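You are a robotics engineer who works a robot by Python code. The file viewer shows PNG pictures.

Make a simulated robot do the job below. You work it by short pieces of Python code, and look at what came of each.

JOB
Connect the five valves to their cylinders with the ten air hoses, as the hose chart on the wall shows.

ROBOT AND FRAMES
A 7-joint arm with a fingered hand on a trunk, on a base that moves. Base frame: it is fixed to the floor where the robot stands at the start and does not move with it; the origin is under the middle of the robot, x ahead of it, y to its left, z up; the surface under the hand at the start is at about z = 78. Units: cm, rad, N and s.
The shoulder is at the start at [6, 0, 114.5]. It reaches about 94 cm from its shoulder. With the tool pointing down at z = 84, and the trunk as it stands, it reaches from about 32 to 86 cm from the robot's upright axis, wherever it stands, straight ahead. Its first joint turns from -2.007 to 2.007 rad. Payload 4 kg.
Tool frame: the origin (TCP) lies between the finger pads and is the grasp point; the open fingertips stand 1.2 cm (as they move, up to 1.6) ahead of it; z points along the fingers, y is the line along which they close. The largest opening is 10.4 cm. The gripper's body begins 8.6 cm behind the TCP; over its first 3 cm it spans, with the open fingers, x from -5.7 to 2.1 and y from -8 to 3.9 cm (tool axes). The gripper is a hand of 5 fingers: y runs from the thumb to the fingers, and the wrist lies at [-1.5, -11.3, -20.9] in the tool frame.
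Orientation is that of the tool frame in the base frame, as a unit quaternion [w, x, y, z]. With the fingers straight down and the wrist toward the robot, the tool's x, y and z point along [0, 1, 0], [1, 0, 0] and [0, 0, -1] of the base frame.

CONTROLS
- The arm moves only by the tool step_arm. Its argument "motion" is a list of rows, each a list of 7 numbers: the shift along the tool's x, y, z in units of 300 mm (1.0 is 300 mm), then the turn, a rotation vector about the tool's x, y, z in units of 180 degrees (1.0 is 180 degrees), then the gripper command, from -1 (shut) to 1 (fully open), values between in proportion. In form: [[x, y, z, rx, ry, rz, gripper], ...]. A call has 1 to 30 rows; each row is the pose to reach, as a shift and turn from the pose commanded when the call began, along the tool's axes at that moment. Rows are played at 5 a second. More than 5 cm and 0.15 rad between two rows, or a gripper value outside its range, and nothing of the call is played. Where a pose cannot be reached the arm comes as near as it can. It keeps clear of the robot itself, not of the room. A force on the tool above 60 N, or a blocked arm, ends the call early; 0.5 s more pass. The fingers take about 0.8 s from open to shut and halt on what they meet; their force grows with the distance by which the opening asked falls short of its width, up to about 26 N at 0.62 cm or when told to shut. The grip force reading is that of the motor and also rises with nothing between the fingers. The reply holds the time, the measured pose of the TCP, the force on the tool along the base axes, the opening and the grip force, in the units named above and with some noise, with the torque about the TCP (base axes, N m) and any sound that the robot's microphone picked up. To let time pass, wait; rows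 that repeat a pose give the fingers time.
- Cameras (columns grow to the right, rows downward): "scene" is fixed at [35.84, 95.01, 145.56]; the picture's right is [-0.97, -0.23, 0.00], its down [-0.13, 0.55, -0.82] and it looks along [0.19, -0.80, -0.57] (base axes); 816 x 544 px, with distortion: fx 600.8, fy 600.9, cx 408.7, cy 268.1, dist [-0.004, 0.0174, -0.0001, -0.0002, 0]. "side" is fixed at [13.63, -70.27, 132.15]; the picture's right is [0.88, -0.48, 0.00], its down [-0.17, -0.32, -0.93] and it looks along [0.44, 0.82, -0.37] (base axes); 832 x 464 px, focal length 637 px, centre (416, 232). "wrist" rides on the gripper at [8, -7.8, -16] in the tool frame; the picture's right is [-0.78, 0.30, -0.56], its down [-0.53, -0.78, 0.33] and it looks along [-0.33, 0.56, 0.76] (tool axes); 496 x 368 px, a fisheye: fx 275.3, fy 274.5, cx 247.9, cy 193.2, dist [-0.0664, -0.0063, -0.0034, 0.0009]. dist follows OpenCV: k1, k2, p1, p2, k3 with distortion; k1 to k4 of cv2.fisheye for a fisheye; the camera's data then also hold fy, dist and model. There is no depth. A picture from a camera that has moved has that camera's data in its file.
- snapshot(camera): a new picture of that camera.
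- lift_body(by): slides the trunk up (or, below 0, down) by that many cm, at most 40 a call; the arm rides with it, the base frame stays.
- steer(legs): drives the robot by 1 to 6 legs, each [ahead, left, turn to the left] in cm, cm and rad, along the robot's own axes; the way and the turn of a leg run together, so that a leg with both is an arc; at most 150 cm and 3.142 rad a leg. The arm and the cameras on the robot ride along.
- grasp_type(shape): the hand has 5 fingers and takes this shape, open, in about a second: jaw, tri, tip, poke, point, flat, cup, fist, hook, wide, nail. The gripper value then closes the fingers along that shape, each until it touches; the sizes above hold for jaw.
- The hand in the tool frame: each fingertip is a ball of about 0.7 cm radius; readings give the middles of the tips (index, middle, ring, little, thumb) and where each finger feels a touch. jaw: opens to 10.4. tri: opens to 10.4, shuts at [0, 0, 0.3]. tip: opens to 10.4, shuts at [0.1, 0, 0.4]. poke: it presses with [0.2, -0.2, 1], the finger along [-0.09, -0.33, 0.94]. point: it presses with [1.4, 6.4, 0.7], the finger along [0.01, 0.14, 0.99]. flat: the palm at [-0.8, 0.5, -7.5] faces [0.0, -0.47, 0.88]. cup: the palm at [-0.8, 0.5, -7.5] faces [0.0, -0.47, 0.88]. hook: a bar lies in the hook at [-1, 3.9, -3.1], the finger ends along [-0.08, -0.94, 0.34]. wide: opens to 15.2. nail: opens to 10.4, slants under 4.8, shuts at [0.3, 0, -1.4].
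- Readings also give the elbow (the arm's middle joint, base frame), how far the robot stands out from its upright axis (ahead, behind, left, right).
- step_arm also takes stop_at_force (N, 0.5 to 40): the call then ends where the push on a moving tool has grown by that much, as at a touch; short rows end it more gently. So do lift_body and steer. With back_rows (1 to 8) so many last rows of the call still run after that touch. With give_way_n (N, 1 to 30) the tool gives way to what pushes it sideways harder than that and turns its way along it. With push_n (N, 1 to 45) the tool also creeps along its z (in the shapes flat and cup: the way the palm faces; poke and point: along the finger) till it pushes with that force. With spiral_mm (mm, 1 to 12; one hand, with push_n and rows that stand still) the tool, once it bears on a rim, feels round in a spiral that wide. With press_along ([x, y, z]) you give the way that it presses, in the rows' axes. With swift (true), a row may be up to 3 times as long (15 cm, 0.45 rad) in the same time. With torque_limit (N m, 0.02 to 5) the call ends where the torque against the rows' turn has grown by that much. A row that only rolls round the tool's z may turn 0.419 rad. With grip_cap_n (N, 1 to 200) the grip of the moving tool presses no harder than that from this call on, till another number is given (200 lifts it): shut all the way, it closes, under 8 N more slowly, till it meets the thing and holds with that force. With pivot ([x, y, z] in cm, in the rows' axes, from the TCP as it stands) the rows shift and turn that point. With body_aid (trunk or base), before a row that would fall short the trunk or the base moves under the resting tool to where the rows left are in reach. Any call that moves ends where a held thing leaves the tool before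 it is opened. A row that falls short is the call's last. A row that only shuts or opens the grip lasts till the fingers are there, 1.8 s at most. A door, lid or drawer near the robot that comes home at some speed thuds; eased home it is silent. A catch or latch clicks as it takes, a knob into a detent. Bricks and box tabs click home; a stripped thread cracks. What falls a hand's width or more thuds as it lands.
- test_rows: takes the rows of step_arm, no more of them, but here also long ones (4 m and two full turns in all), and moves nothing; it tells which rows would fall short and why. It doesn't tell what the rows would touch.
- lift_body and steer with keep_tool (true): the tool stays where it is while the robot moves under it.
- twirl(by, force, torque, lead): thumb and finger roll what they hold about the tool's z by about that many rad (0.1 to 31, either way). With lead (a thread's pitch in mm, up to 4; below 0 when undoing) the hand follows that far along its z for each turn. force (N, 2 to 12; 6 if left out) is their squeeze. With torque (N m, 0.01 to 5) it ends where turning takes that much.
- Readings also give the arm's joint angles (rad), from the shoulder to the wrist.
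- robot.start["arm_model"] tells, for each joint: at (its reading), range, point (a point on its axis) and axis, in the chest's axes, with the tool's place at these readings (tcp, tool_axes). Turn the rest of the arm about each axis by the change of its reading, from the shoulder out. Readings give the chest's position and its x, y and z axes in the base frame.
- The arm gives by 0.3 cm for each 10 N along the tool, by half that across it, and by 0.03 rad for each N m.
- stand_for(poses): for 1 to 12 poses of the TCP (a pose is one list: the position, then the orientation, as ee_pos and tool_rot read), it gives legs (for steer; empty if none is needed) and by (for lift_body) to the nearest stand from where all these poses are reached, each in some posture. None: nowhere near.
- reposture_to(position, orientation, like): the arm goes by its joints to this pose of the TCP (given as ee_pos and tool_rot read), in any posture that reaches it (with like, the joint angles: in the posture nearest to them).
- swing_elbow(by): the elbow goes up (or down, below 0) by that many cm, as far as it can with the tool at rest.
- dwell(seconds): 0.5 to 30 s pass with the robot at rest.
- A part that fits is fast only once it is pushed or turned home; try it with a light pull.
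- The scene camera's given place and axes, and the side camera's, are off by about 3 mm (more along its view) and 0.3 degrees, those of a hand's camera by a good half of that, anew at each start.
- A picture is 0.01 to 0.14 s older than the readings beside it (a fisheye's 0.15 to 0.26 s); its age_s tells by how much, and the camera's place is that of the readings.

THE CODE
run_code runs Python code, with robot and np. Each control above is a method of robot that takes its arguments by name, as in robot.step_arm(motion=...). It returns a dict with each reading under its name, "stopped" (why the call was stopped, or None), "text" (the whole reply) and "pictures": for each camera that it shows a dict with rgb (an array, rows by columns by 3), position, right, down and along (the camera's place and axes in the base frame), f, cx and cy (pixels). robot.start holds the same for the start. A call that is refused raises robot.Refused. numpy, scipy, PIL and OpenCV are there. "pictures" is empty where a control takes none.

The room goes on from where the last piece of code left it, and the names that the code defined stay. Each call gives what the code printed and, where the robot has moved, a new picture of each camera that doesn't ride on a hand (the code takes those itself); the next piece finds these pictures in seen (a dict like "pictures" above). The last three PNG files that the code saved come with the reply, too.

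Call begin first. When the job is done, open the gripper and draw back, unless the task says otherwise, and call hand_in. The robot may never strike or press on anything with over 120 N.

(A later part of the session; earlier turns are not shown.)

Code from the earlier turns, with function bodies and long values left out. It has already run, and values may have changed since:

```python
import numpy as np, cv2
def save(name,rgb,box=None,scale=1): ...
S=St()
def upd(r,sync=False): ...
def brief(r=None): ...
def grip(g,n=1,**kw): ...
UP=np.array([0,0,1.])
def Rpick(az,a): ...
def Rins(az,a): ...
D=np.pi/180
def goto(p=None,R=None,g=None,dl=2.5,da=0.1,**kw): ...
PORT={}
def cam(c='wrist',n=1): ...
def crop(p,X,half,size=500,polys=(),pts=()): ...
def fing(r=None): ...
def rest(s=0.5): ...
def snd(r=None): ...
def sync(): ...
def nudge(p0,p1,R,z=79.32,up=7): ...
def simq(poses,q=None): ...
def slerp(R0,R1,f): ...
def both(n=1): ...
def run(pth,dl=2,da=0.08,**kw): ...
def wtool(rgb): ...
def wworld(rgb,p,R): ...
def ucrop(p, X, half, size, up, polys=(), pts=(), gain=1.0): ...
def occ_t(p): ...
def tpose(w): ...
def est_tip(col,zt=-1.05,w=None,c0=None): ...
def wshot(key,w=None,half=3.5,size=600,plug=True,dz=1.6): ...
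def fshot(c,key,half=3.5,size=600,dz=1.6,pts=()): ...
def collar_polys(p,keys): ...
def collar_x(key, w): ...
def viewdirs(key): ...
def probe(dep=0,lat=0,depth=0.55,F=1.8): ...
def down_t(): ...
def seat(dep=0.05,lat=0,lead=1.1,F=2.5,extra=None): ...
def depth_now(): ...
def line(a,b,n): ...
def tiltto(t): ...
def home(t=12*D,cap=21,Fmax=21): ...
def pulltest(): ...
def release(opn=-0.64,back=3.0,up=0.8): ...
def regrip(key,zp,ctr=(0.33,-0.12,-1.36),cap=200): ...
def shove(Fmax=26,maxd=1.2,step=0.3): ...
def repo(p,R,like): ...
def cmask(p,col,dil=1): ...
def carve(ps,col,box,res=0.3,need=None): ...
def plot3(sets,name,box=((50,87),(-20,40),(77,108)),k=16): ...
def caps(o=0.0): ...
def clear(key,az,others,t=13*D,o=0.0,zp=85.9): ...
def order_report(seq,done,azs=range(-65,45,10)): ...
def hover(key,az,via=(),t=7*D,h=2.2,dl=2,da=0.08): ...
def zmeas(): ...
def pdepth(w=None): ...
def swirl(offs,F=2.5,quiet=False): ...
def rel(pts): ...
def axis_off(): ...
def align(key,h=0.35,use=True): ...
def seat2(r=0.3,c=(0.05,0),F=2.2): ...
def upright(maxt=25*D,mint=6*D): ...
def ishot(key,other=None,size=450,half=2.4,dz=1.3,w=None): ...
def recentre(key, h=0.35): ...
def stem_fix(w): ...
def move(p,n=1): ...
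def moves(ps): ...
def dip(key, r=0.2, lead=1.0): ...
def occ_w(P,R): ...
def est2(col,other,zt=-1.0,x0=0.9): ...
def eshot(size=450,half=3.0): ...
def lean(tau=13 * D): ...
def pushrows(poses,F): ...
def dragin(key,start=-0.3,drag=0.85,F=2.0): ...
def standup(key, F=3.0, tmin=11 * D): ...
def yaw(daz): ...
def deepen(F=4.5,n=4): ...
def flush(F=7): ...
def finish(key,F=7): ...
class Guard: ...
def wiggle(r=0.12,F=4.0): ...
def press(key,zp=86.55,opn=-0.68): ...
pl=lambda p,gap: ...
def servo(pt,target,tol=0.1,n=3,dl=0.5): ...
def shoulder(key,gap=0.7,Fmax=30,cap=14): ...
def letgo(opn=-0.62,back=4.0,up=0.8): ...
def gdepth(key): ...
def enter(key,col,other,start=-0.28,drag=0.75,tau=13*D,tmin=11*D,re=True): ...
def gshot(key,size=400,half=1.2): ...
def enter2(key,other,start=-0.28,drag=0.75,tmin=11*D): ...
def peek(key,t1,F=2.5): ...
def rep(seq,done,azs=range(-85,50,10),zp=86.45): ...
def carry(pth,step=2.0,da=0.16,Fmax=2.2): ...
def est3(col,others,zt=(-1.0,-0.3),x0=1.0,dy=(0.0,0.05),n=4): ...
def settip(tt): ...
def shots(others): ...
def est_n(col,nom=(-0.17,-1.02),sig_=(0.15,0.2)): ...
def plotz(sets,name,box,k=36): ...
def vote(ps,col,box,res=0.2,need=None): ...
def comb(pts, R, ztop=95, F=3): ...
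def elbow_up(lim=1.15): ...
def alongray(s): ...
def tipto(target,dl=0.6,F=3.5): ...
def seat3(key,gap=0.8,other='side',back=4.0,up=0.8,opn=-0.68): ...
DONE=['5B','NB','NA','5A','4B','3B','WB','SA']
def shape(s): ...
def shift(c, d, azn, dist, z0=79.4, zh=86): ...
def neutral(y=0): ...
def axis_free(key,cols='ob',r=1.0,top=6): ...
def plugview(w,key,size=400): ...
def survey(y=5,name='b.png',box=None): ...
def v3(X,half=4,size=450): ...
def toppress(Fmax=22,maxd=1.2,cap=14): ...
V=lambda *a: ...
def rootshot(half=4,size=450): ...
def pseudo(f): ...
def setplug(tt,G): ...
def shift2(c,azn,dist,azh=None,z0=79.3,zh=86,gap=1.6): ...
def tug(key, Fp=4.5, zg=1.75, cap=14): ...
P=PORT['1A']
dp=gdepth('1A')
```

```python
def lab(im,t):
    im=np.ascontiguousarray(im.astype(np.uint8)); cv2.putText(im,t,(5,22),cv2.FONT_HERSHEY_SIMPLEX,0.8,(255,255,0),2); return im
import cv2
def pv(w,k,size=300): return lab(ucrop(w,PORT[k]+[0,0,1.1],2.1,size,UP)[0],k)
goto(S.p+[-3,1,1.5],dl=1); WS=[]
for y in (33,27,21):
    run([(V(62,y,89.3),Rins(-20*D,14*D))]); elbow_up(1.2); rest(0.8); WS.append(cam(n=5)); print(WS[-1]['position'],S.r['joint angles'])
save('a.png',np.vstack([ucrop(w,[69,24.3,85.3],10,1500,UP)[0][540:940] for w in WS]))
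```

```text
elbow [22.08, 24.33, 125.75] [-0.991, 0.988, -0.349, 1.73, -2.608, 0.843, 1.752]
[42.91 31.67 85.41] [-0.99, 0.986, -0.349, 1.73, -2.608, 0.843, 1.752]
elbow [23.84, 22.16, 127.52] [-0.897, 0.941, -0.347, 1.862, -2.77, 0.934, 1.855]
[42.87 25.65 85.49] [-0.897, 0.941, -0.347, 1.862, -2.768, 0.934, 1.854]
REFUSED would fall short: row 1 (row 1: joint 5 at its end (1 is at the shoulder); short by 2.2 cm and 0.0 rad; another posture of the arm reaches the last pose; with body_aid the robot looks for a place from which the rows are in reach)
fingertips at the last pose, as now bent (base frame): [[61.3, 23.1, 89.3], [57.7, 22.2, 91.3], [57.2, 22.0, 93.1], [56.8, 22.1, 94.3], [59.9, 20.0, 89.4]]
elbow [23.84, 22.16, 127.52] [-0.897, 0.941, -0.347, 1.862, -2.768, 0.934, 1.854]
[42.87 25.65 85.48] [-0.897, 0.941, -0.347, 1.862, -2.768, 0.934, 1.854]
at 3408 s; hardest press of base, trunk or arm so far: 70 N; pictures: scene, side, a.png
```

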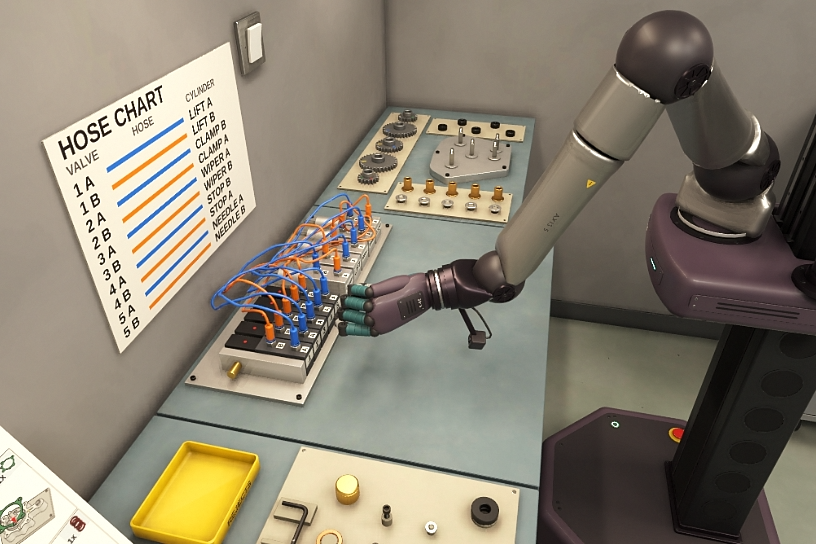

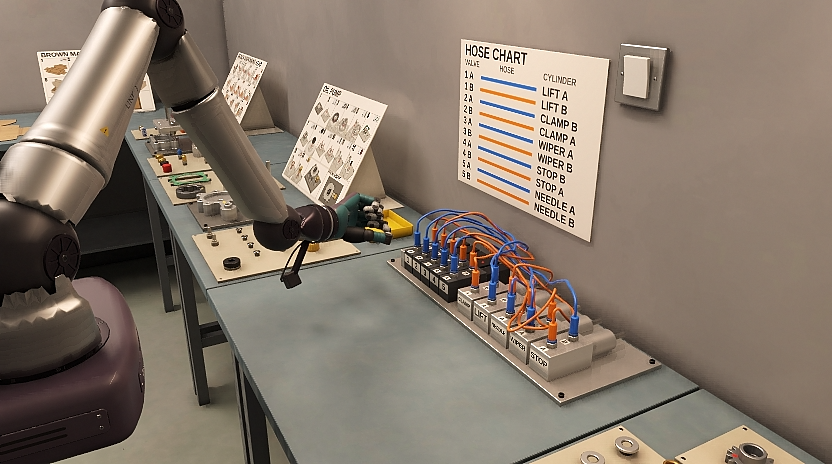

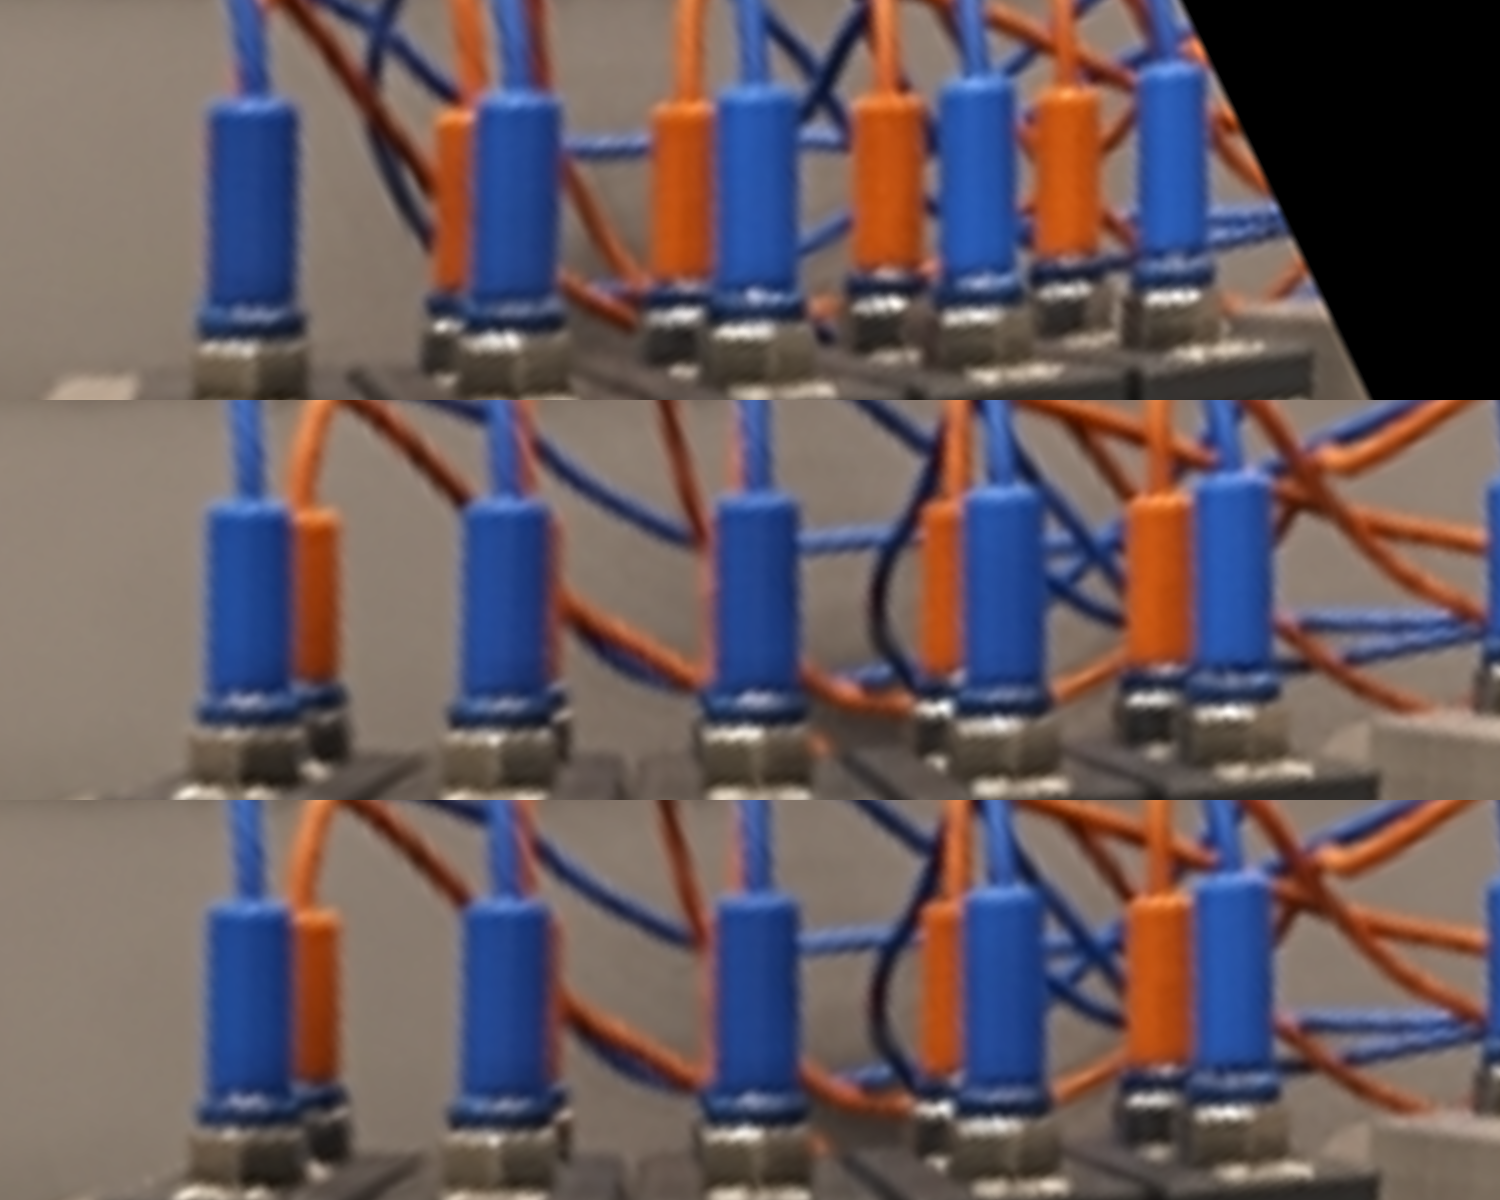

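```python
run([(V(56,26,100),Rins(-30*D,30*D))]); neutral(12)
ok=run([(V(55,12,104),Rpick(140*D,0)),(V(57,12,100),Rins(-20*D,50*D)),(V(60,12,93),Rins(-12*D,18*D))]); WC=[]
for y,az in ((14,-12),(4,-8),(-4,-8),(-10,-18)):
    if not run([(V(61.5,y,89.5),Rins(az*D,14*D))]): continue
    elbow_up(1.2); rest(0.8); WC.append(cam(n=5)); print(WC[-1]['position'],S.r['joint angles'])
save('a.png',np.vstack([ucrop(w,[69,yy,85.3],10,1500,UP)[0][560:940] for w,yy in zip(WC,(7,1,-3,-5))]))
```

```text
reposture t3414.4 p[53.04, 11.98, 107.14] F[0.2, 1.0, 0.3] M[0.0, -0.02, -0.01] w1.84 gf0.1  [-0.501, 0.138, -0.237, 1.827, -0.253, 0.567, 0.443] [9.93, 2.37, 141.71]
elbow [33.33, -7.84, 126.97] [0.276, 0.951, 0.543, 2.065, -0.302, -1.042, -1.778]
[42.91 10.01 85.59] [0.276, 0.951, 0.543, 2.065, -0.302, -1.042, -1.778]
elbow [29.71, -14.42, 128.2] [0.541, 0.916, 0.459, 2.066, -0.756, -0.979, -1.543]
[43.18 -1.29 85.52] [0.541, 0.916, 0.459, 2.066, -0.754, -0.979, -1.543]
elbow [27.07, -17.95, 128.25] [0.7, 0.915, 0.398, 2.007, -1.026, -0.976, -1.367]
[43.02 -9.33 85.66] [0.7, 0.915, 0.398, 2.007, -1.026, -0.976, -1.367]
elbow [26.53, -18.53, 128.34] [0.738, 0.908, 0.363, 2.005, -0.899, -0.995, -1.401]
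[ 42.51 -12.22  85.35] [0.738, 0.908, 0.363, 2.007, -0.899, -0.995, -1.403]
at 3433 s; hardest press of base, trunk or arm so far: 70 N; pictures: scene, side, a.png
```

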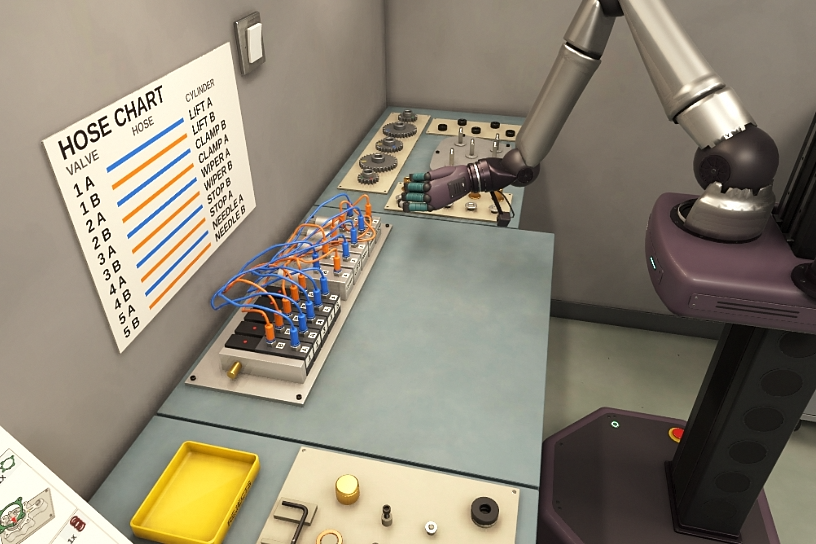

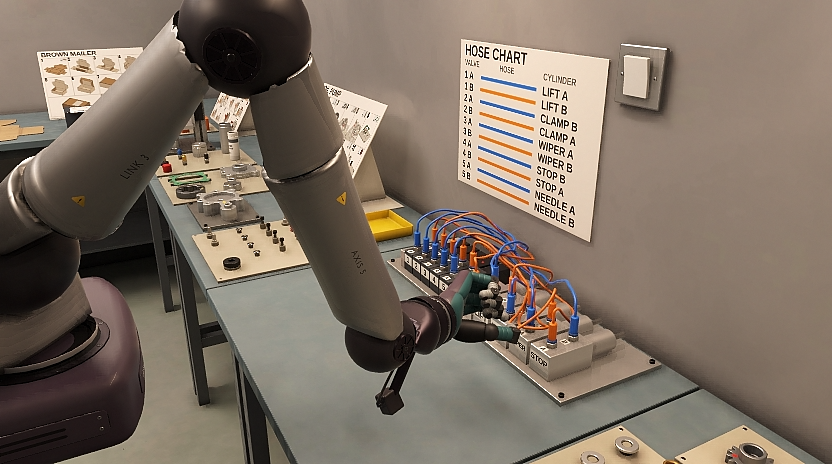

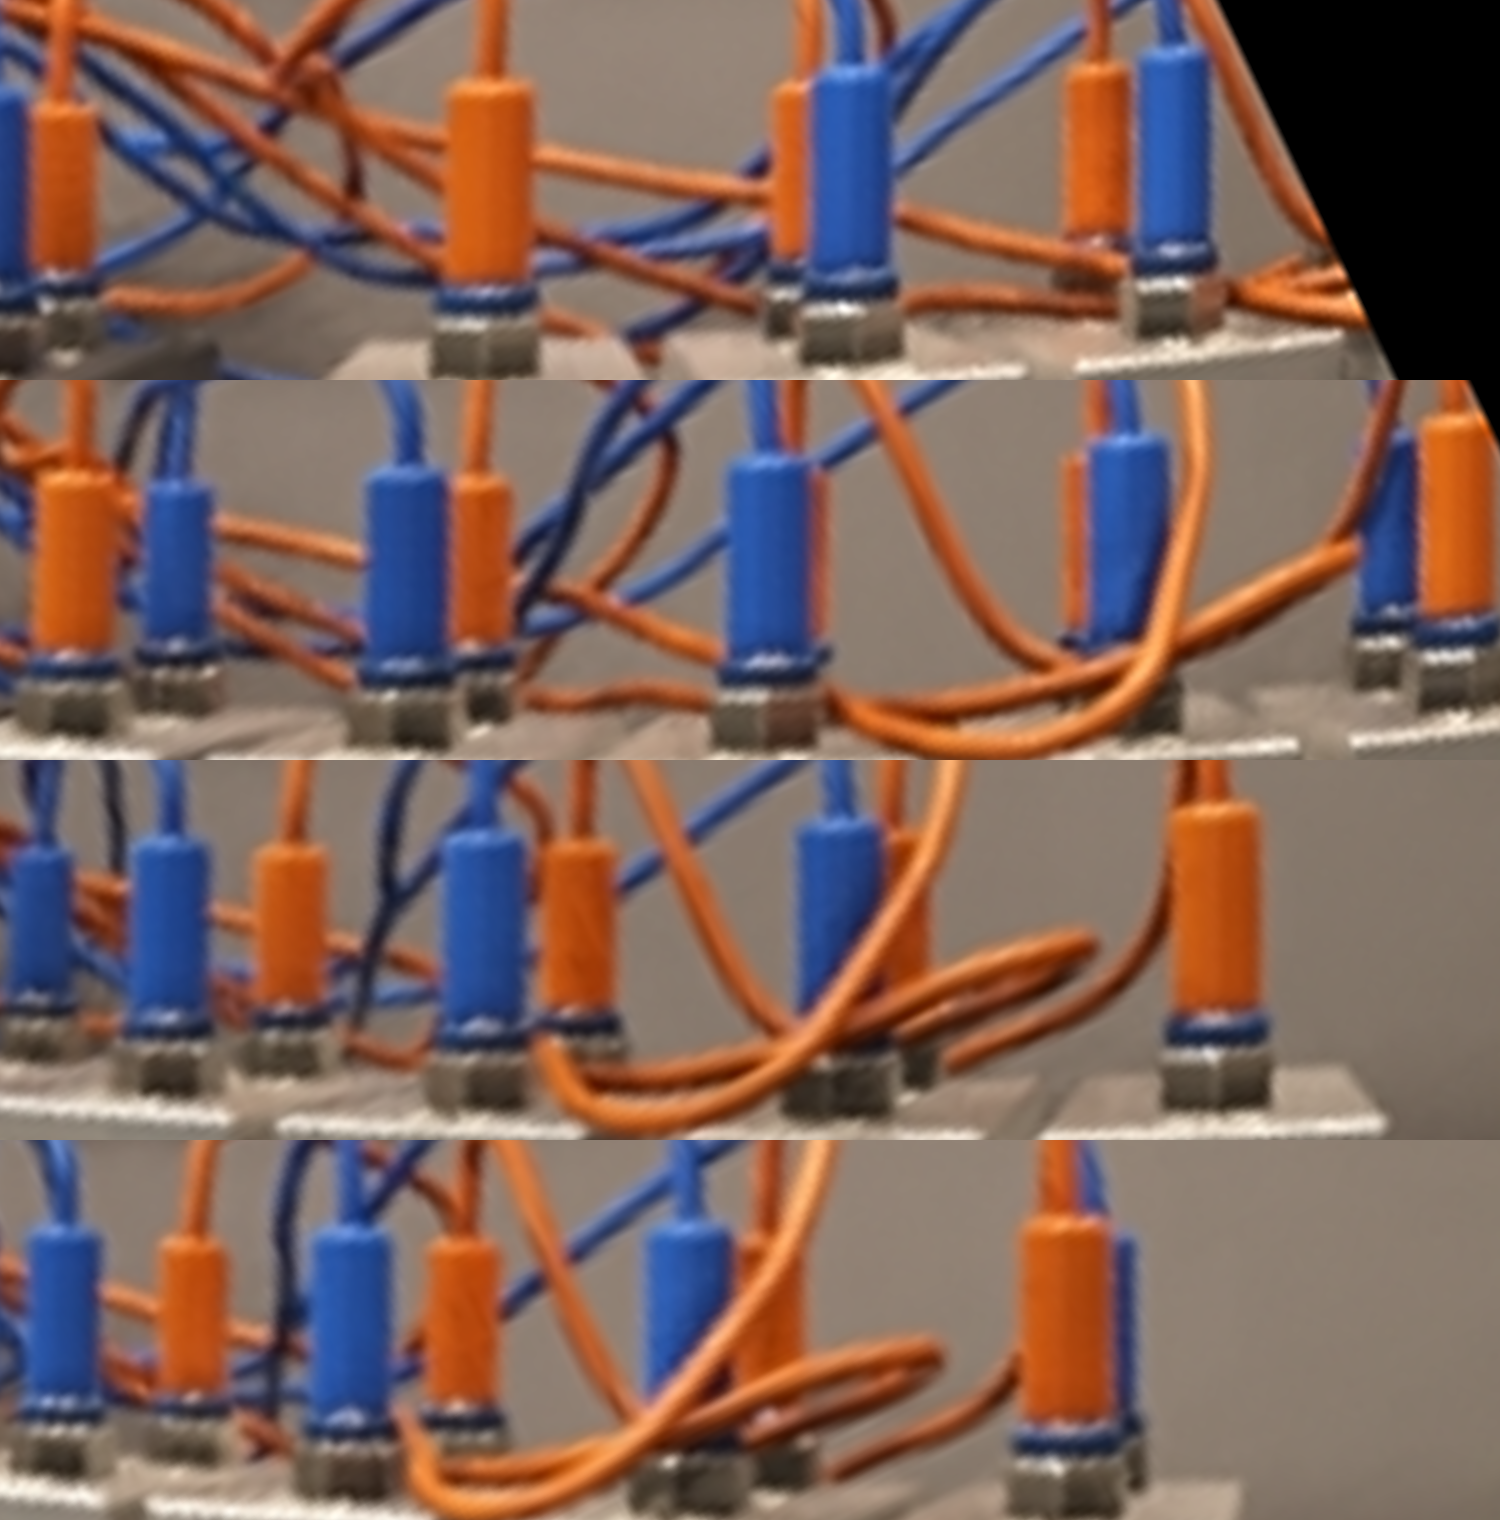

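```python
run([(V(56,0,100),Rins(-15*D,35*D)),(V(58,11,108),Rins(-18*D,40*D))]); elbow_up(); rest(); wo=cam(n=4)
save('c.png',ucrop(wo,[71,11,85],27,1500,UP)[0][330:1130])
neutral(5); upd(robot.grasp_type(shape='jaw')); S.g=1; sync(); grip(1,3,grip_cap_n=200)
run([(V(45,5,106),Rpick(90*D,0))]); r=robot.dwell(seconds=3); upd(r); print(r['text'])
out=[]
for k in ('scene','side'):
    a=robot.start['pictures'][k]['rgb'].astype(np.uint8); b=cam(k,3)['rgb'].astype(np.uint8)
    df=cv2.GaussianBlur(np.abs(a.astype(float)-b).max(2),(0,0),1.0); out.append(np.hstack([b,np.dstack([np.clip(df*4,0,255)]*3).astype(np.uint8)])[:,:1632])
save('a.png',np.vstack(out)); print(len(DONE), sorted(DONE))
```

```text
elbow [11.05, -1.38, 141.56] [0.291, 0.155, 0.464, 2.007, -1.518, -0.215, 0.201]
reposture t3442.9 p[52.94, 4.94, 107.03] F[-0.1, -1.0, -0.6] M[0.0, 0.0, 0.0] w1.84 gf0.0  [-0.091, 0.099, 0.003, 1.869, -0.11, 0.534, 0.168] [9.44, 0.26, 141.67]
t: 3449.9
ee_pos: [45.08, 5.15, 105.92]
tool_rot: [0.002, 0.709, 0.705, 0.002]
wrist_force: [-0.1, -0.2, -0.1]
mean force: [-0.09, -0.01, -0.15]
moment: [0.01, 0.01, -0.02]
width: 9.73
gripper_force: 0.2
shape: jaw
fingertips: [[0.53, 5.65, 0.32], [-1.05, 5.91, 0.44], [-2.64, 5.98, 0.03], [-4.3, 5.63, -1.83], [-0.03, -5.93, 0.08]]
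joint angles: [-0.106, -0.115, 0.024, 2.124, -0.169, 0.49, 0.258]
elbow: [2.03, -0.5, 141.92]
trunk travel left (down, up): [-64.8, 34.2]
robot x, y, heading: [0.25, -0.22, 0.002]
stands out: [52.6, 27.6, 27.6, 27.6]
chest position: [0.05, 0.05, 106.87]
chest axes: [[1.0, 0.0, -0.0006], [0.0, 1.0, -0.0007], [0.0006, 0.0007, 1.0]]
hardest press of base, trunk or arm so far: 70 N
stops so far: 1
20 ['1A', '1B', '2A', '2B', '3A', '3B', '4A', '4B', '5A', '5B', 'CA', 'CB', 'LA', 'LB', 'NA', 'NB', 'SA', 'SB', 'WA', 'WB']
at 3451 s; hardest press of base, trunk or arm so far: 70 N; pictures: scene, side, c.png, a.png
```

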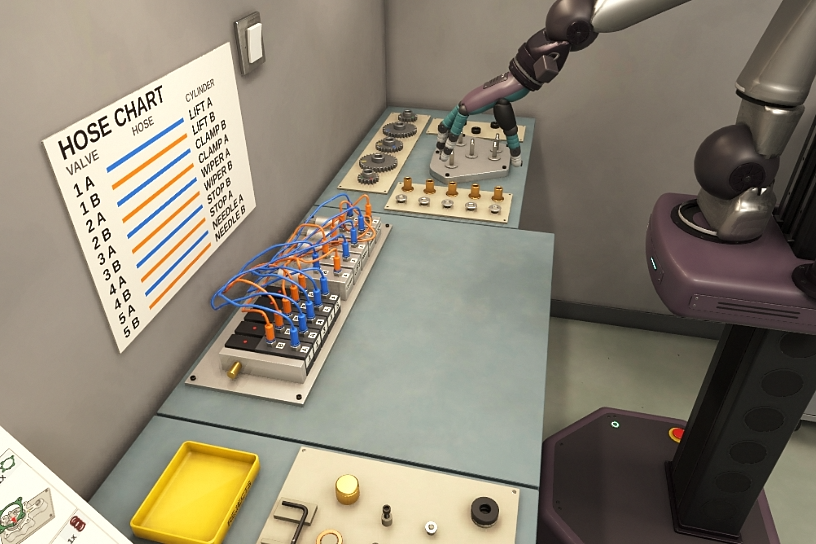

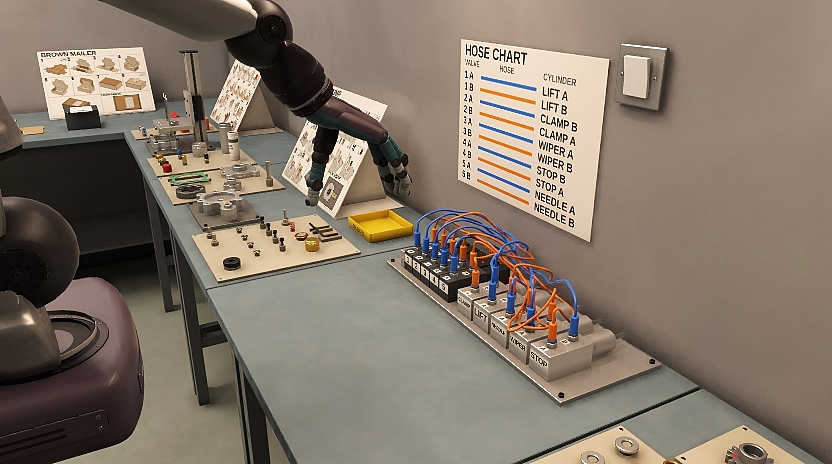

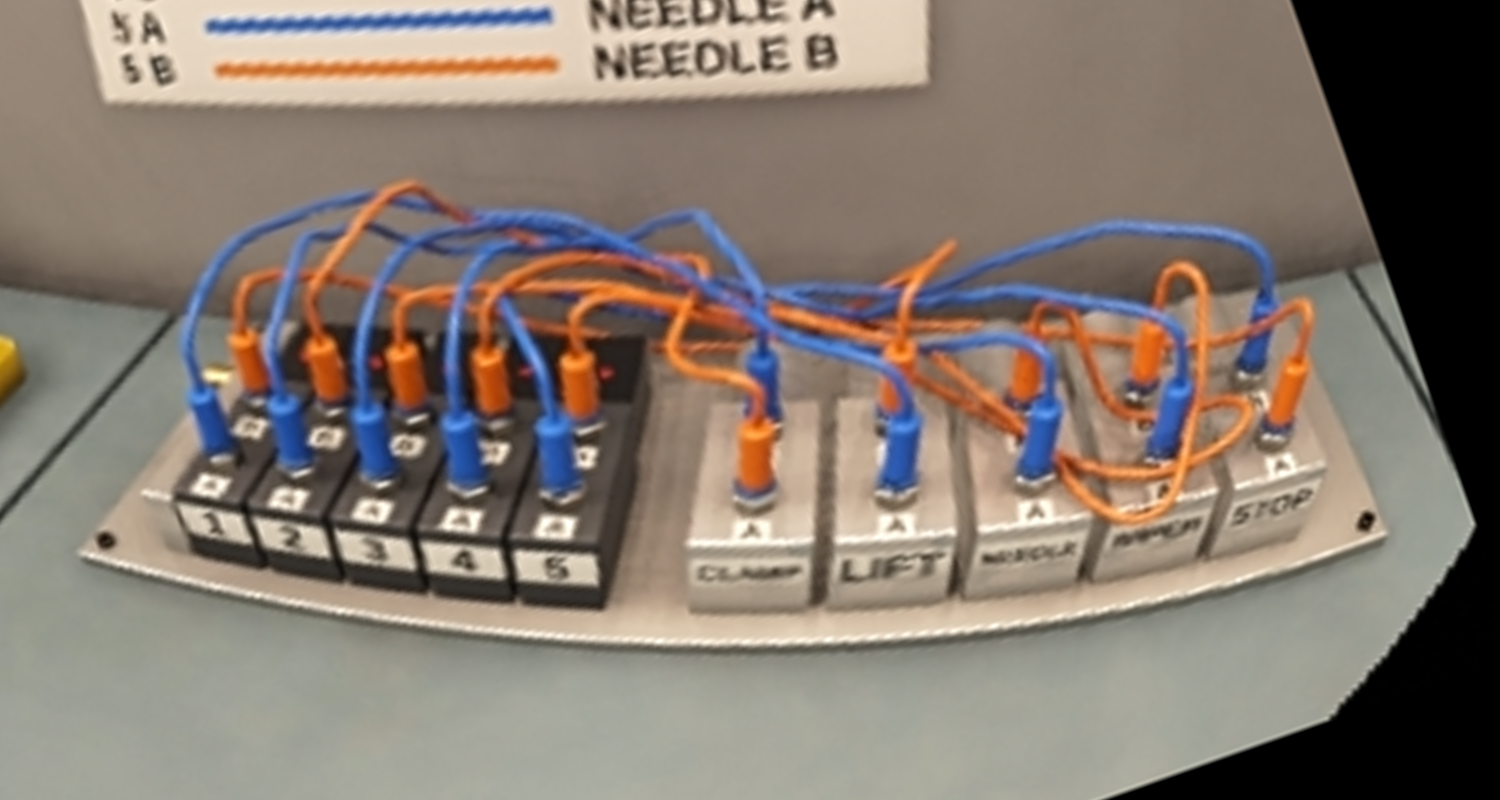

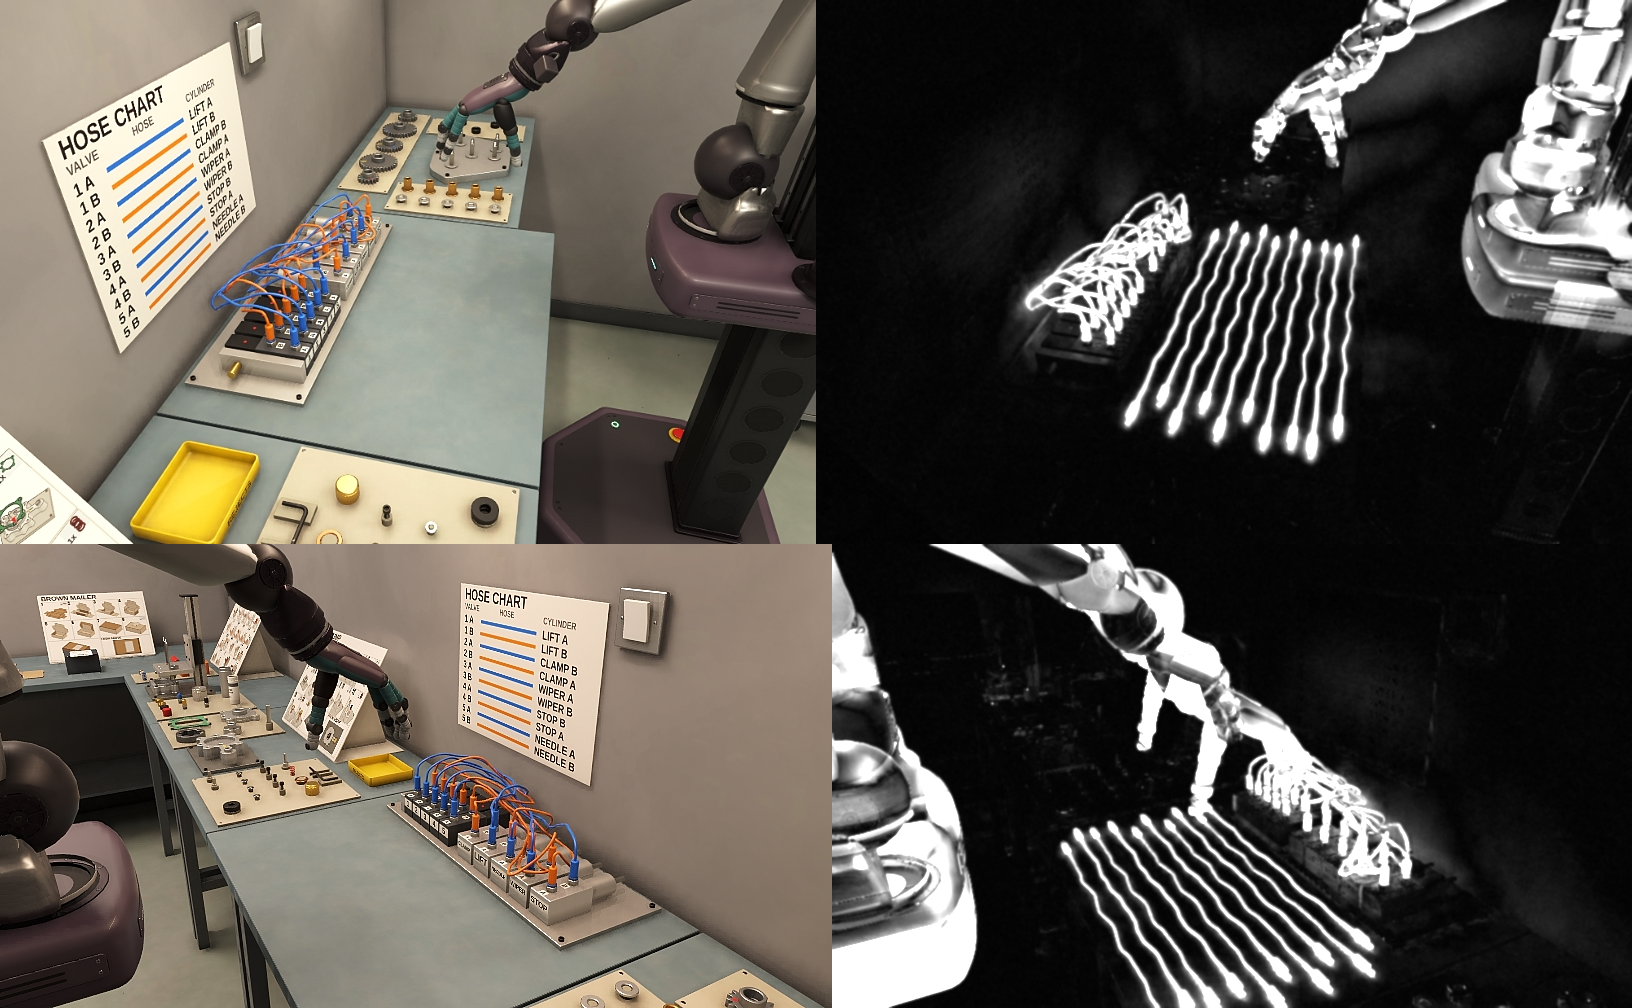

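Request:
hand_in()

```text
Handed in.
```

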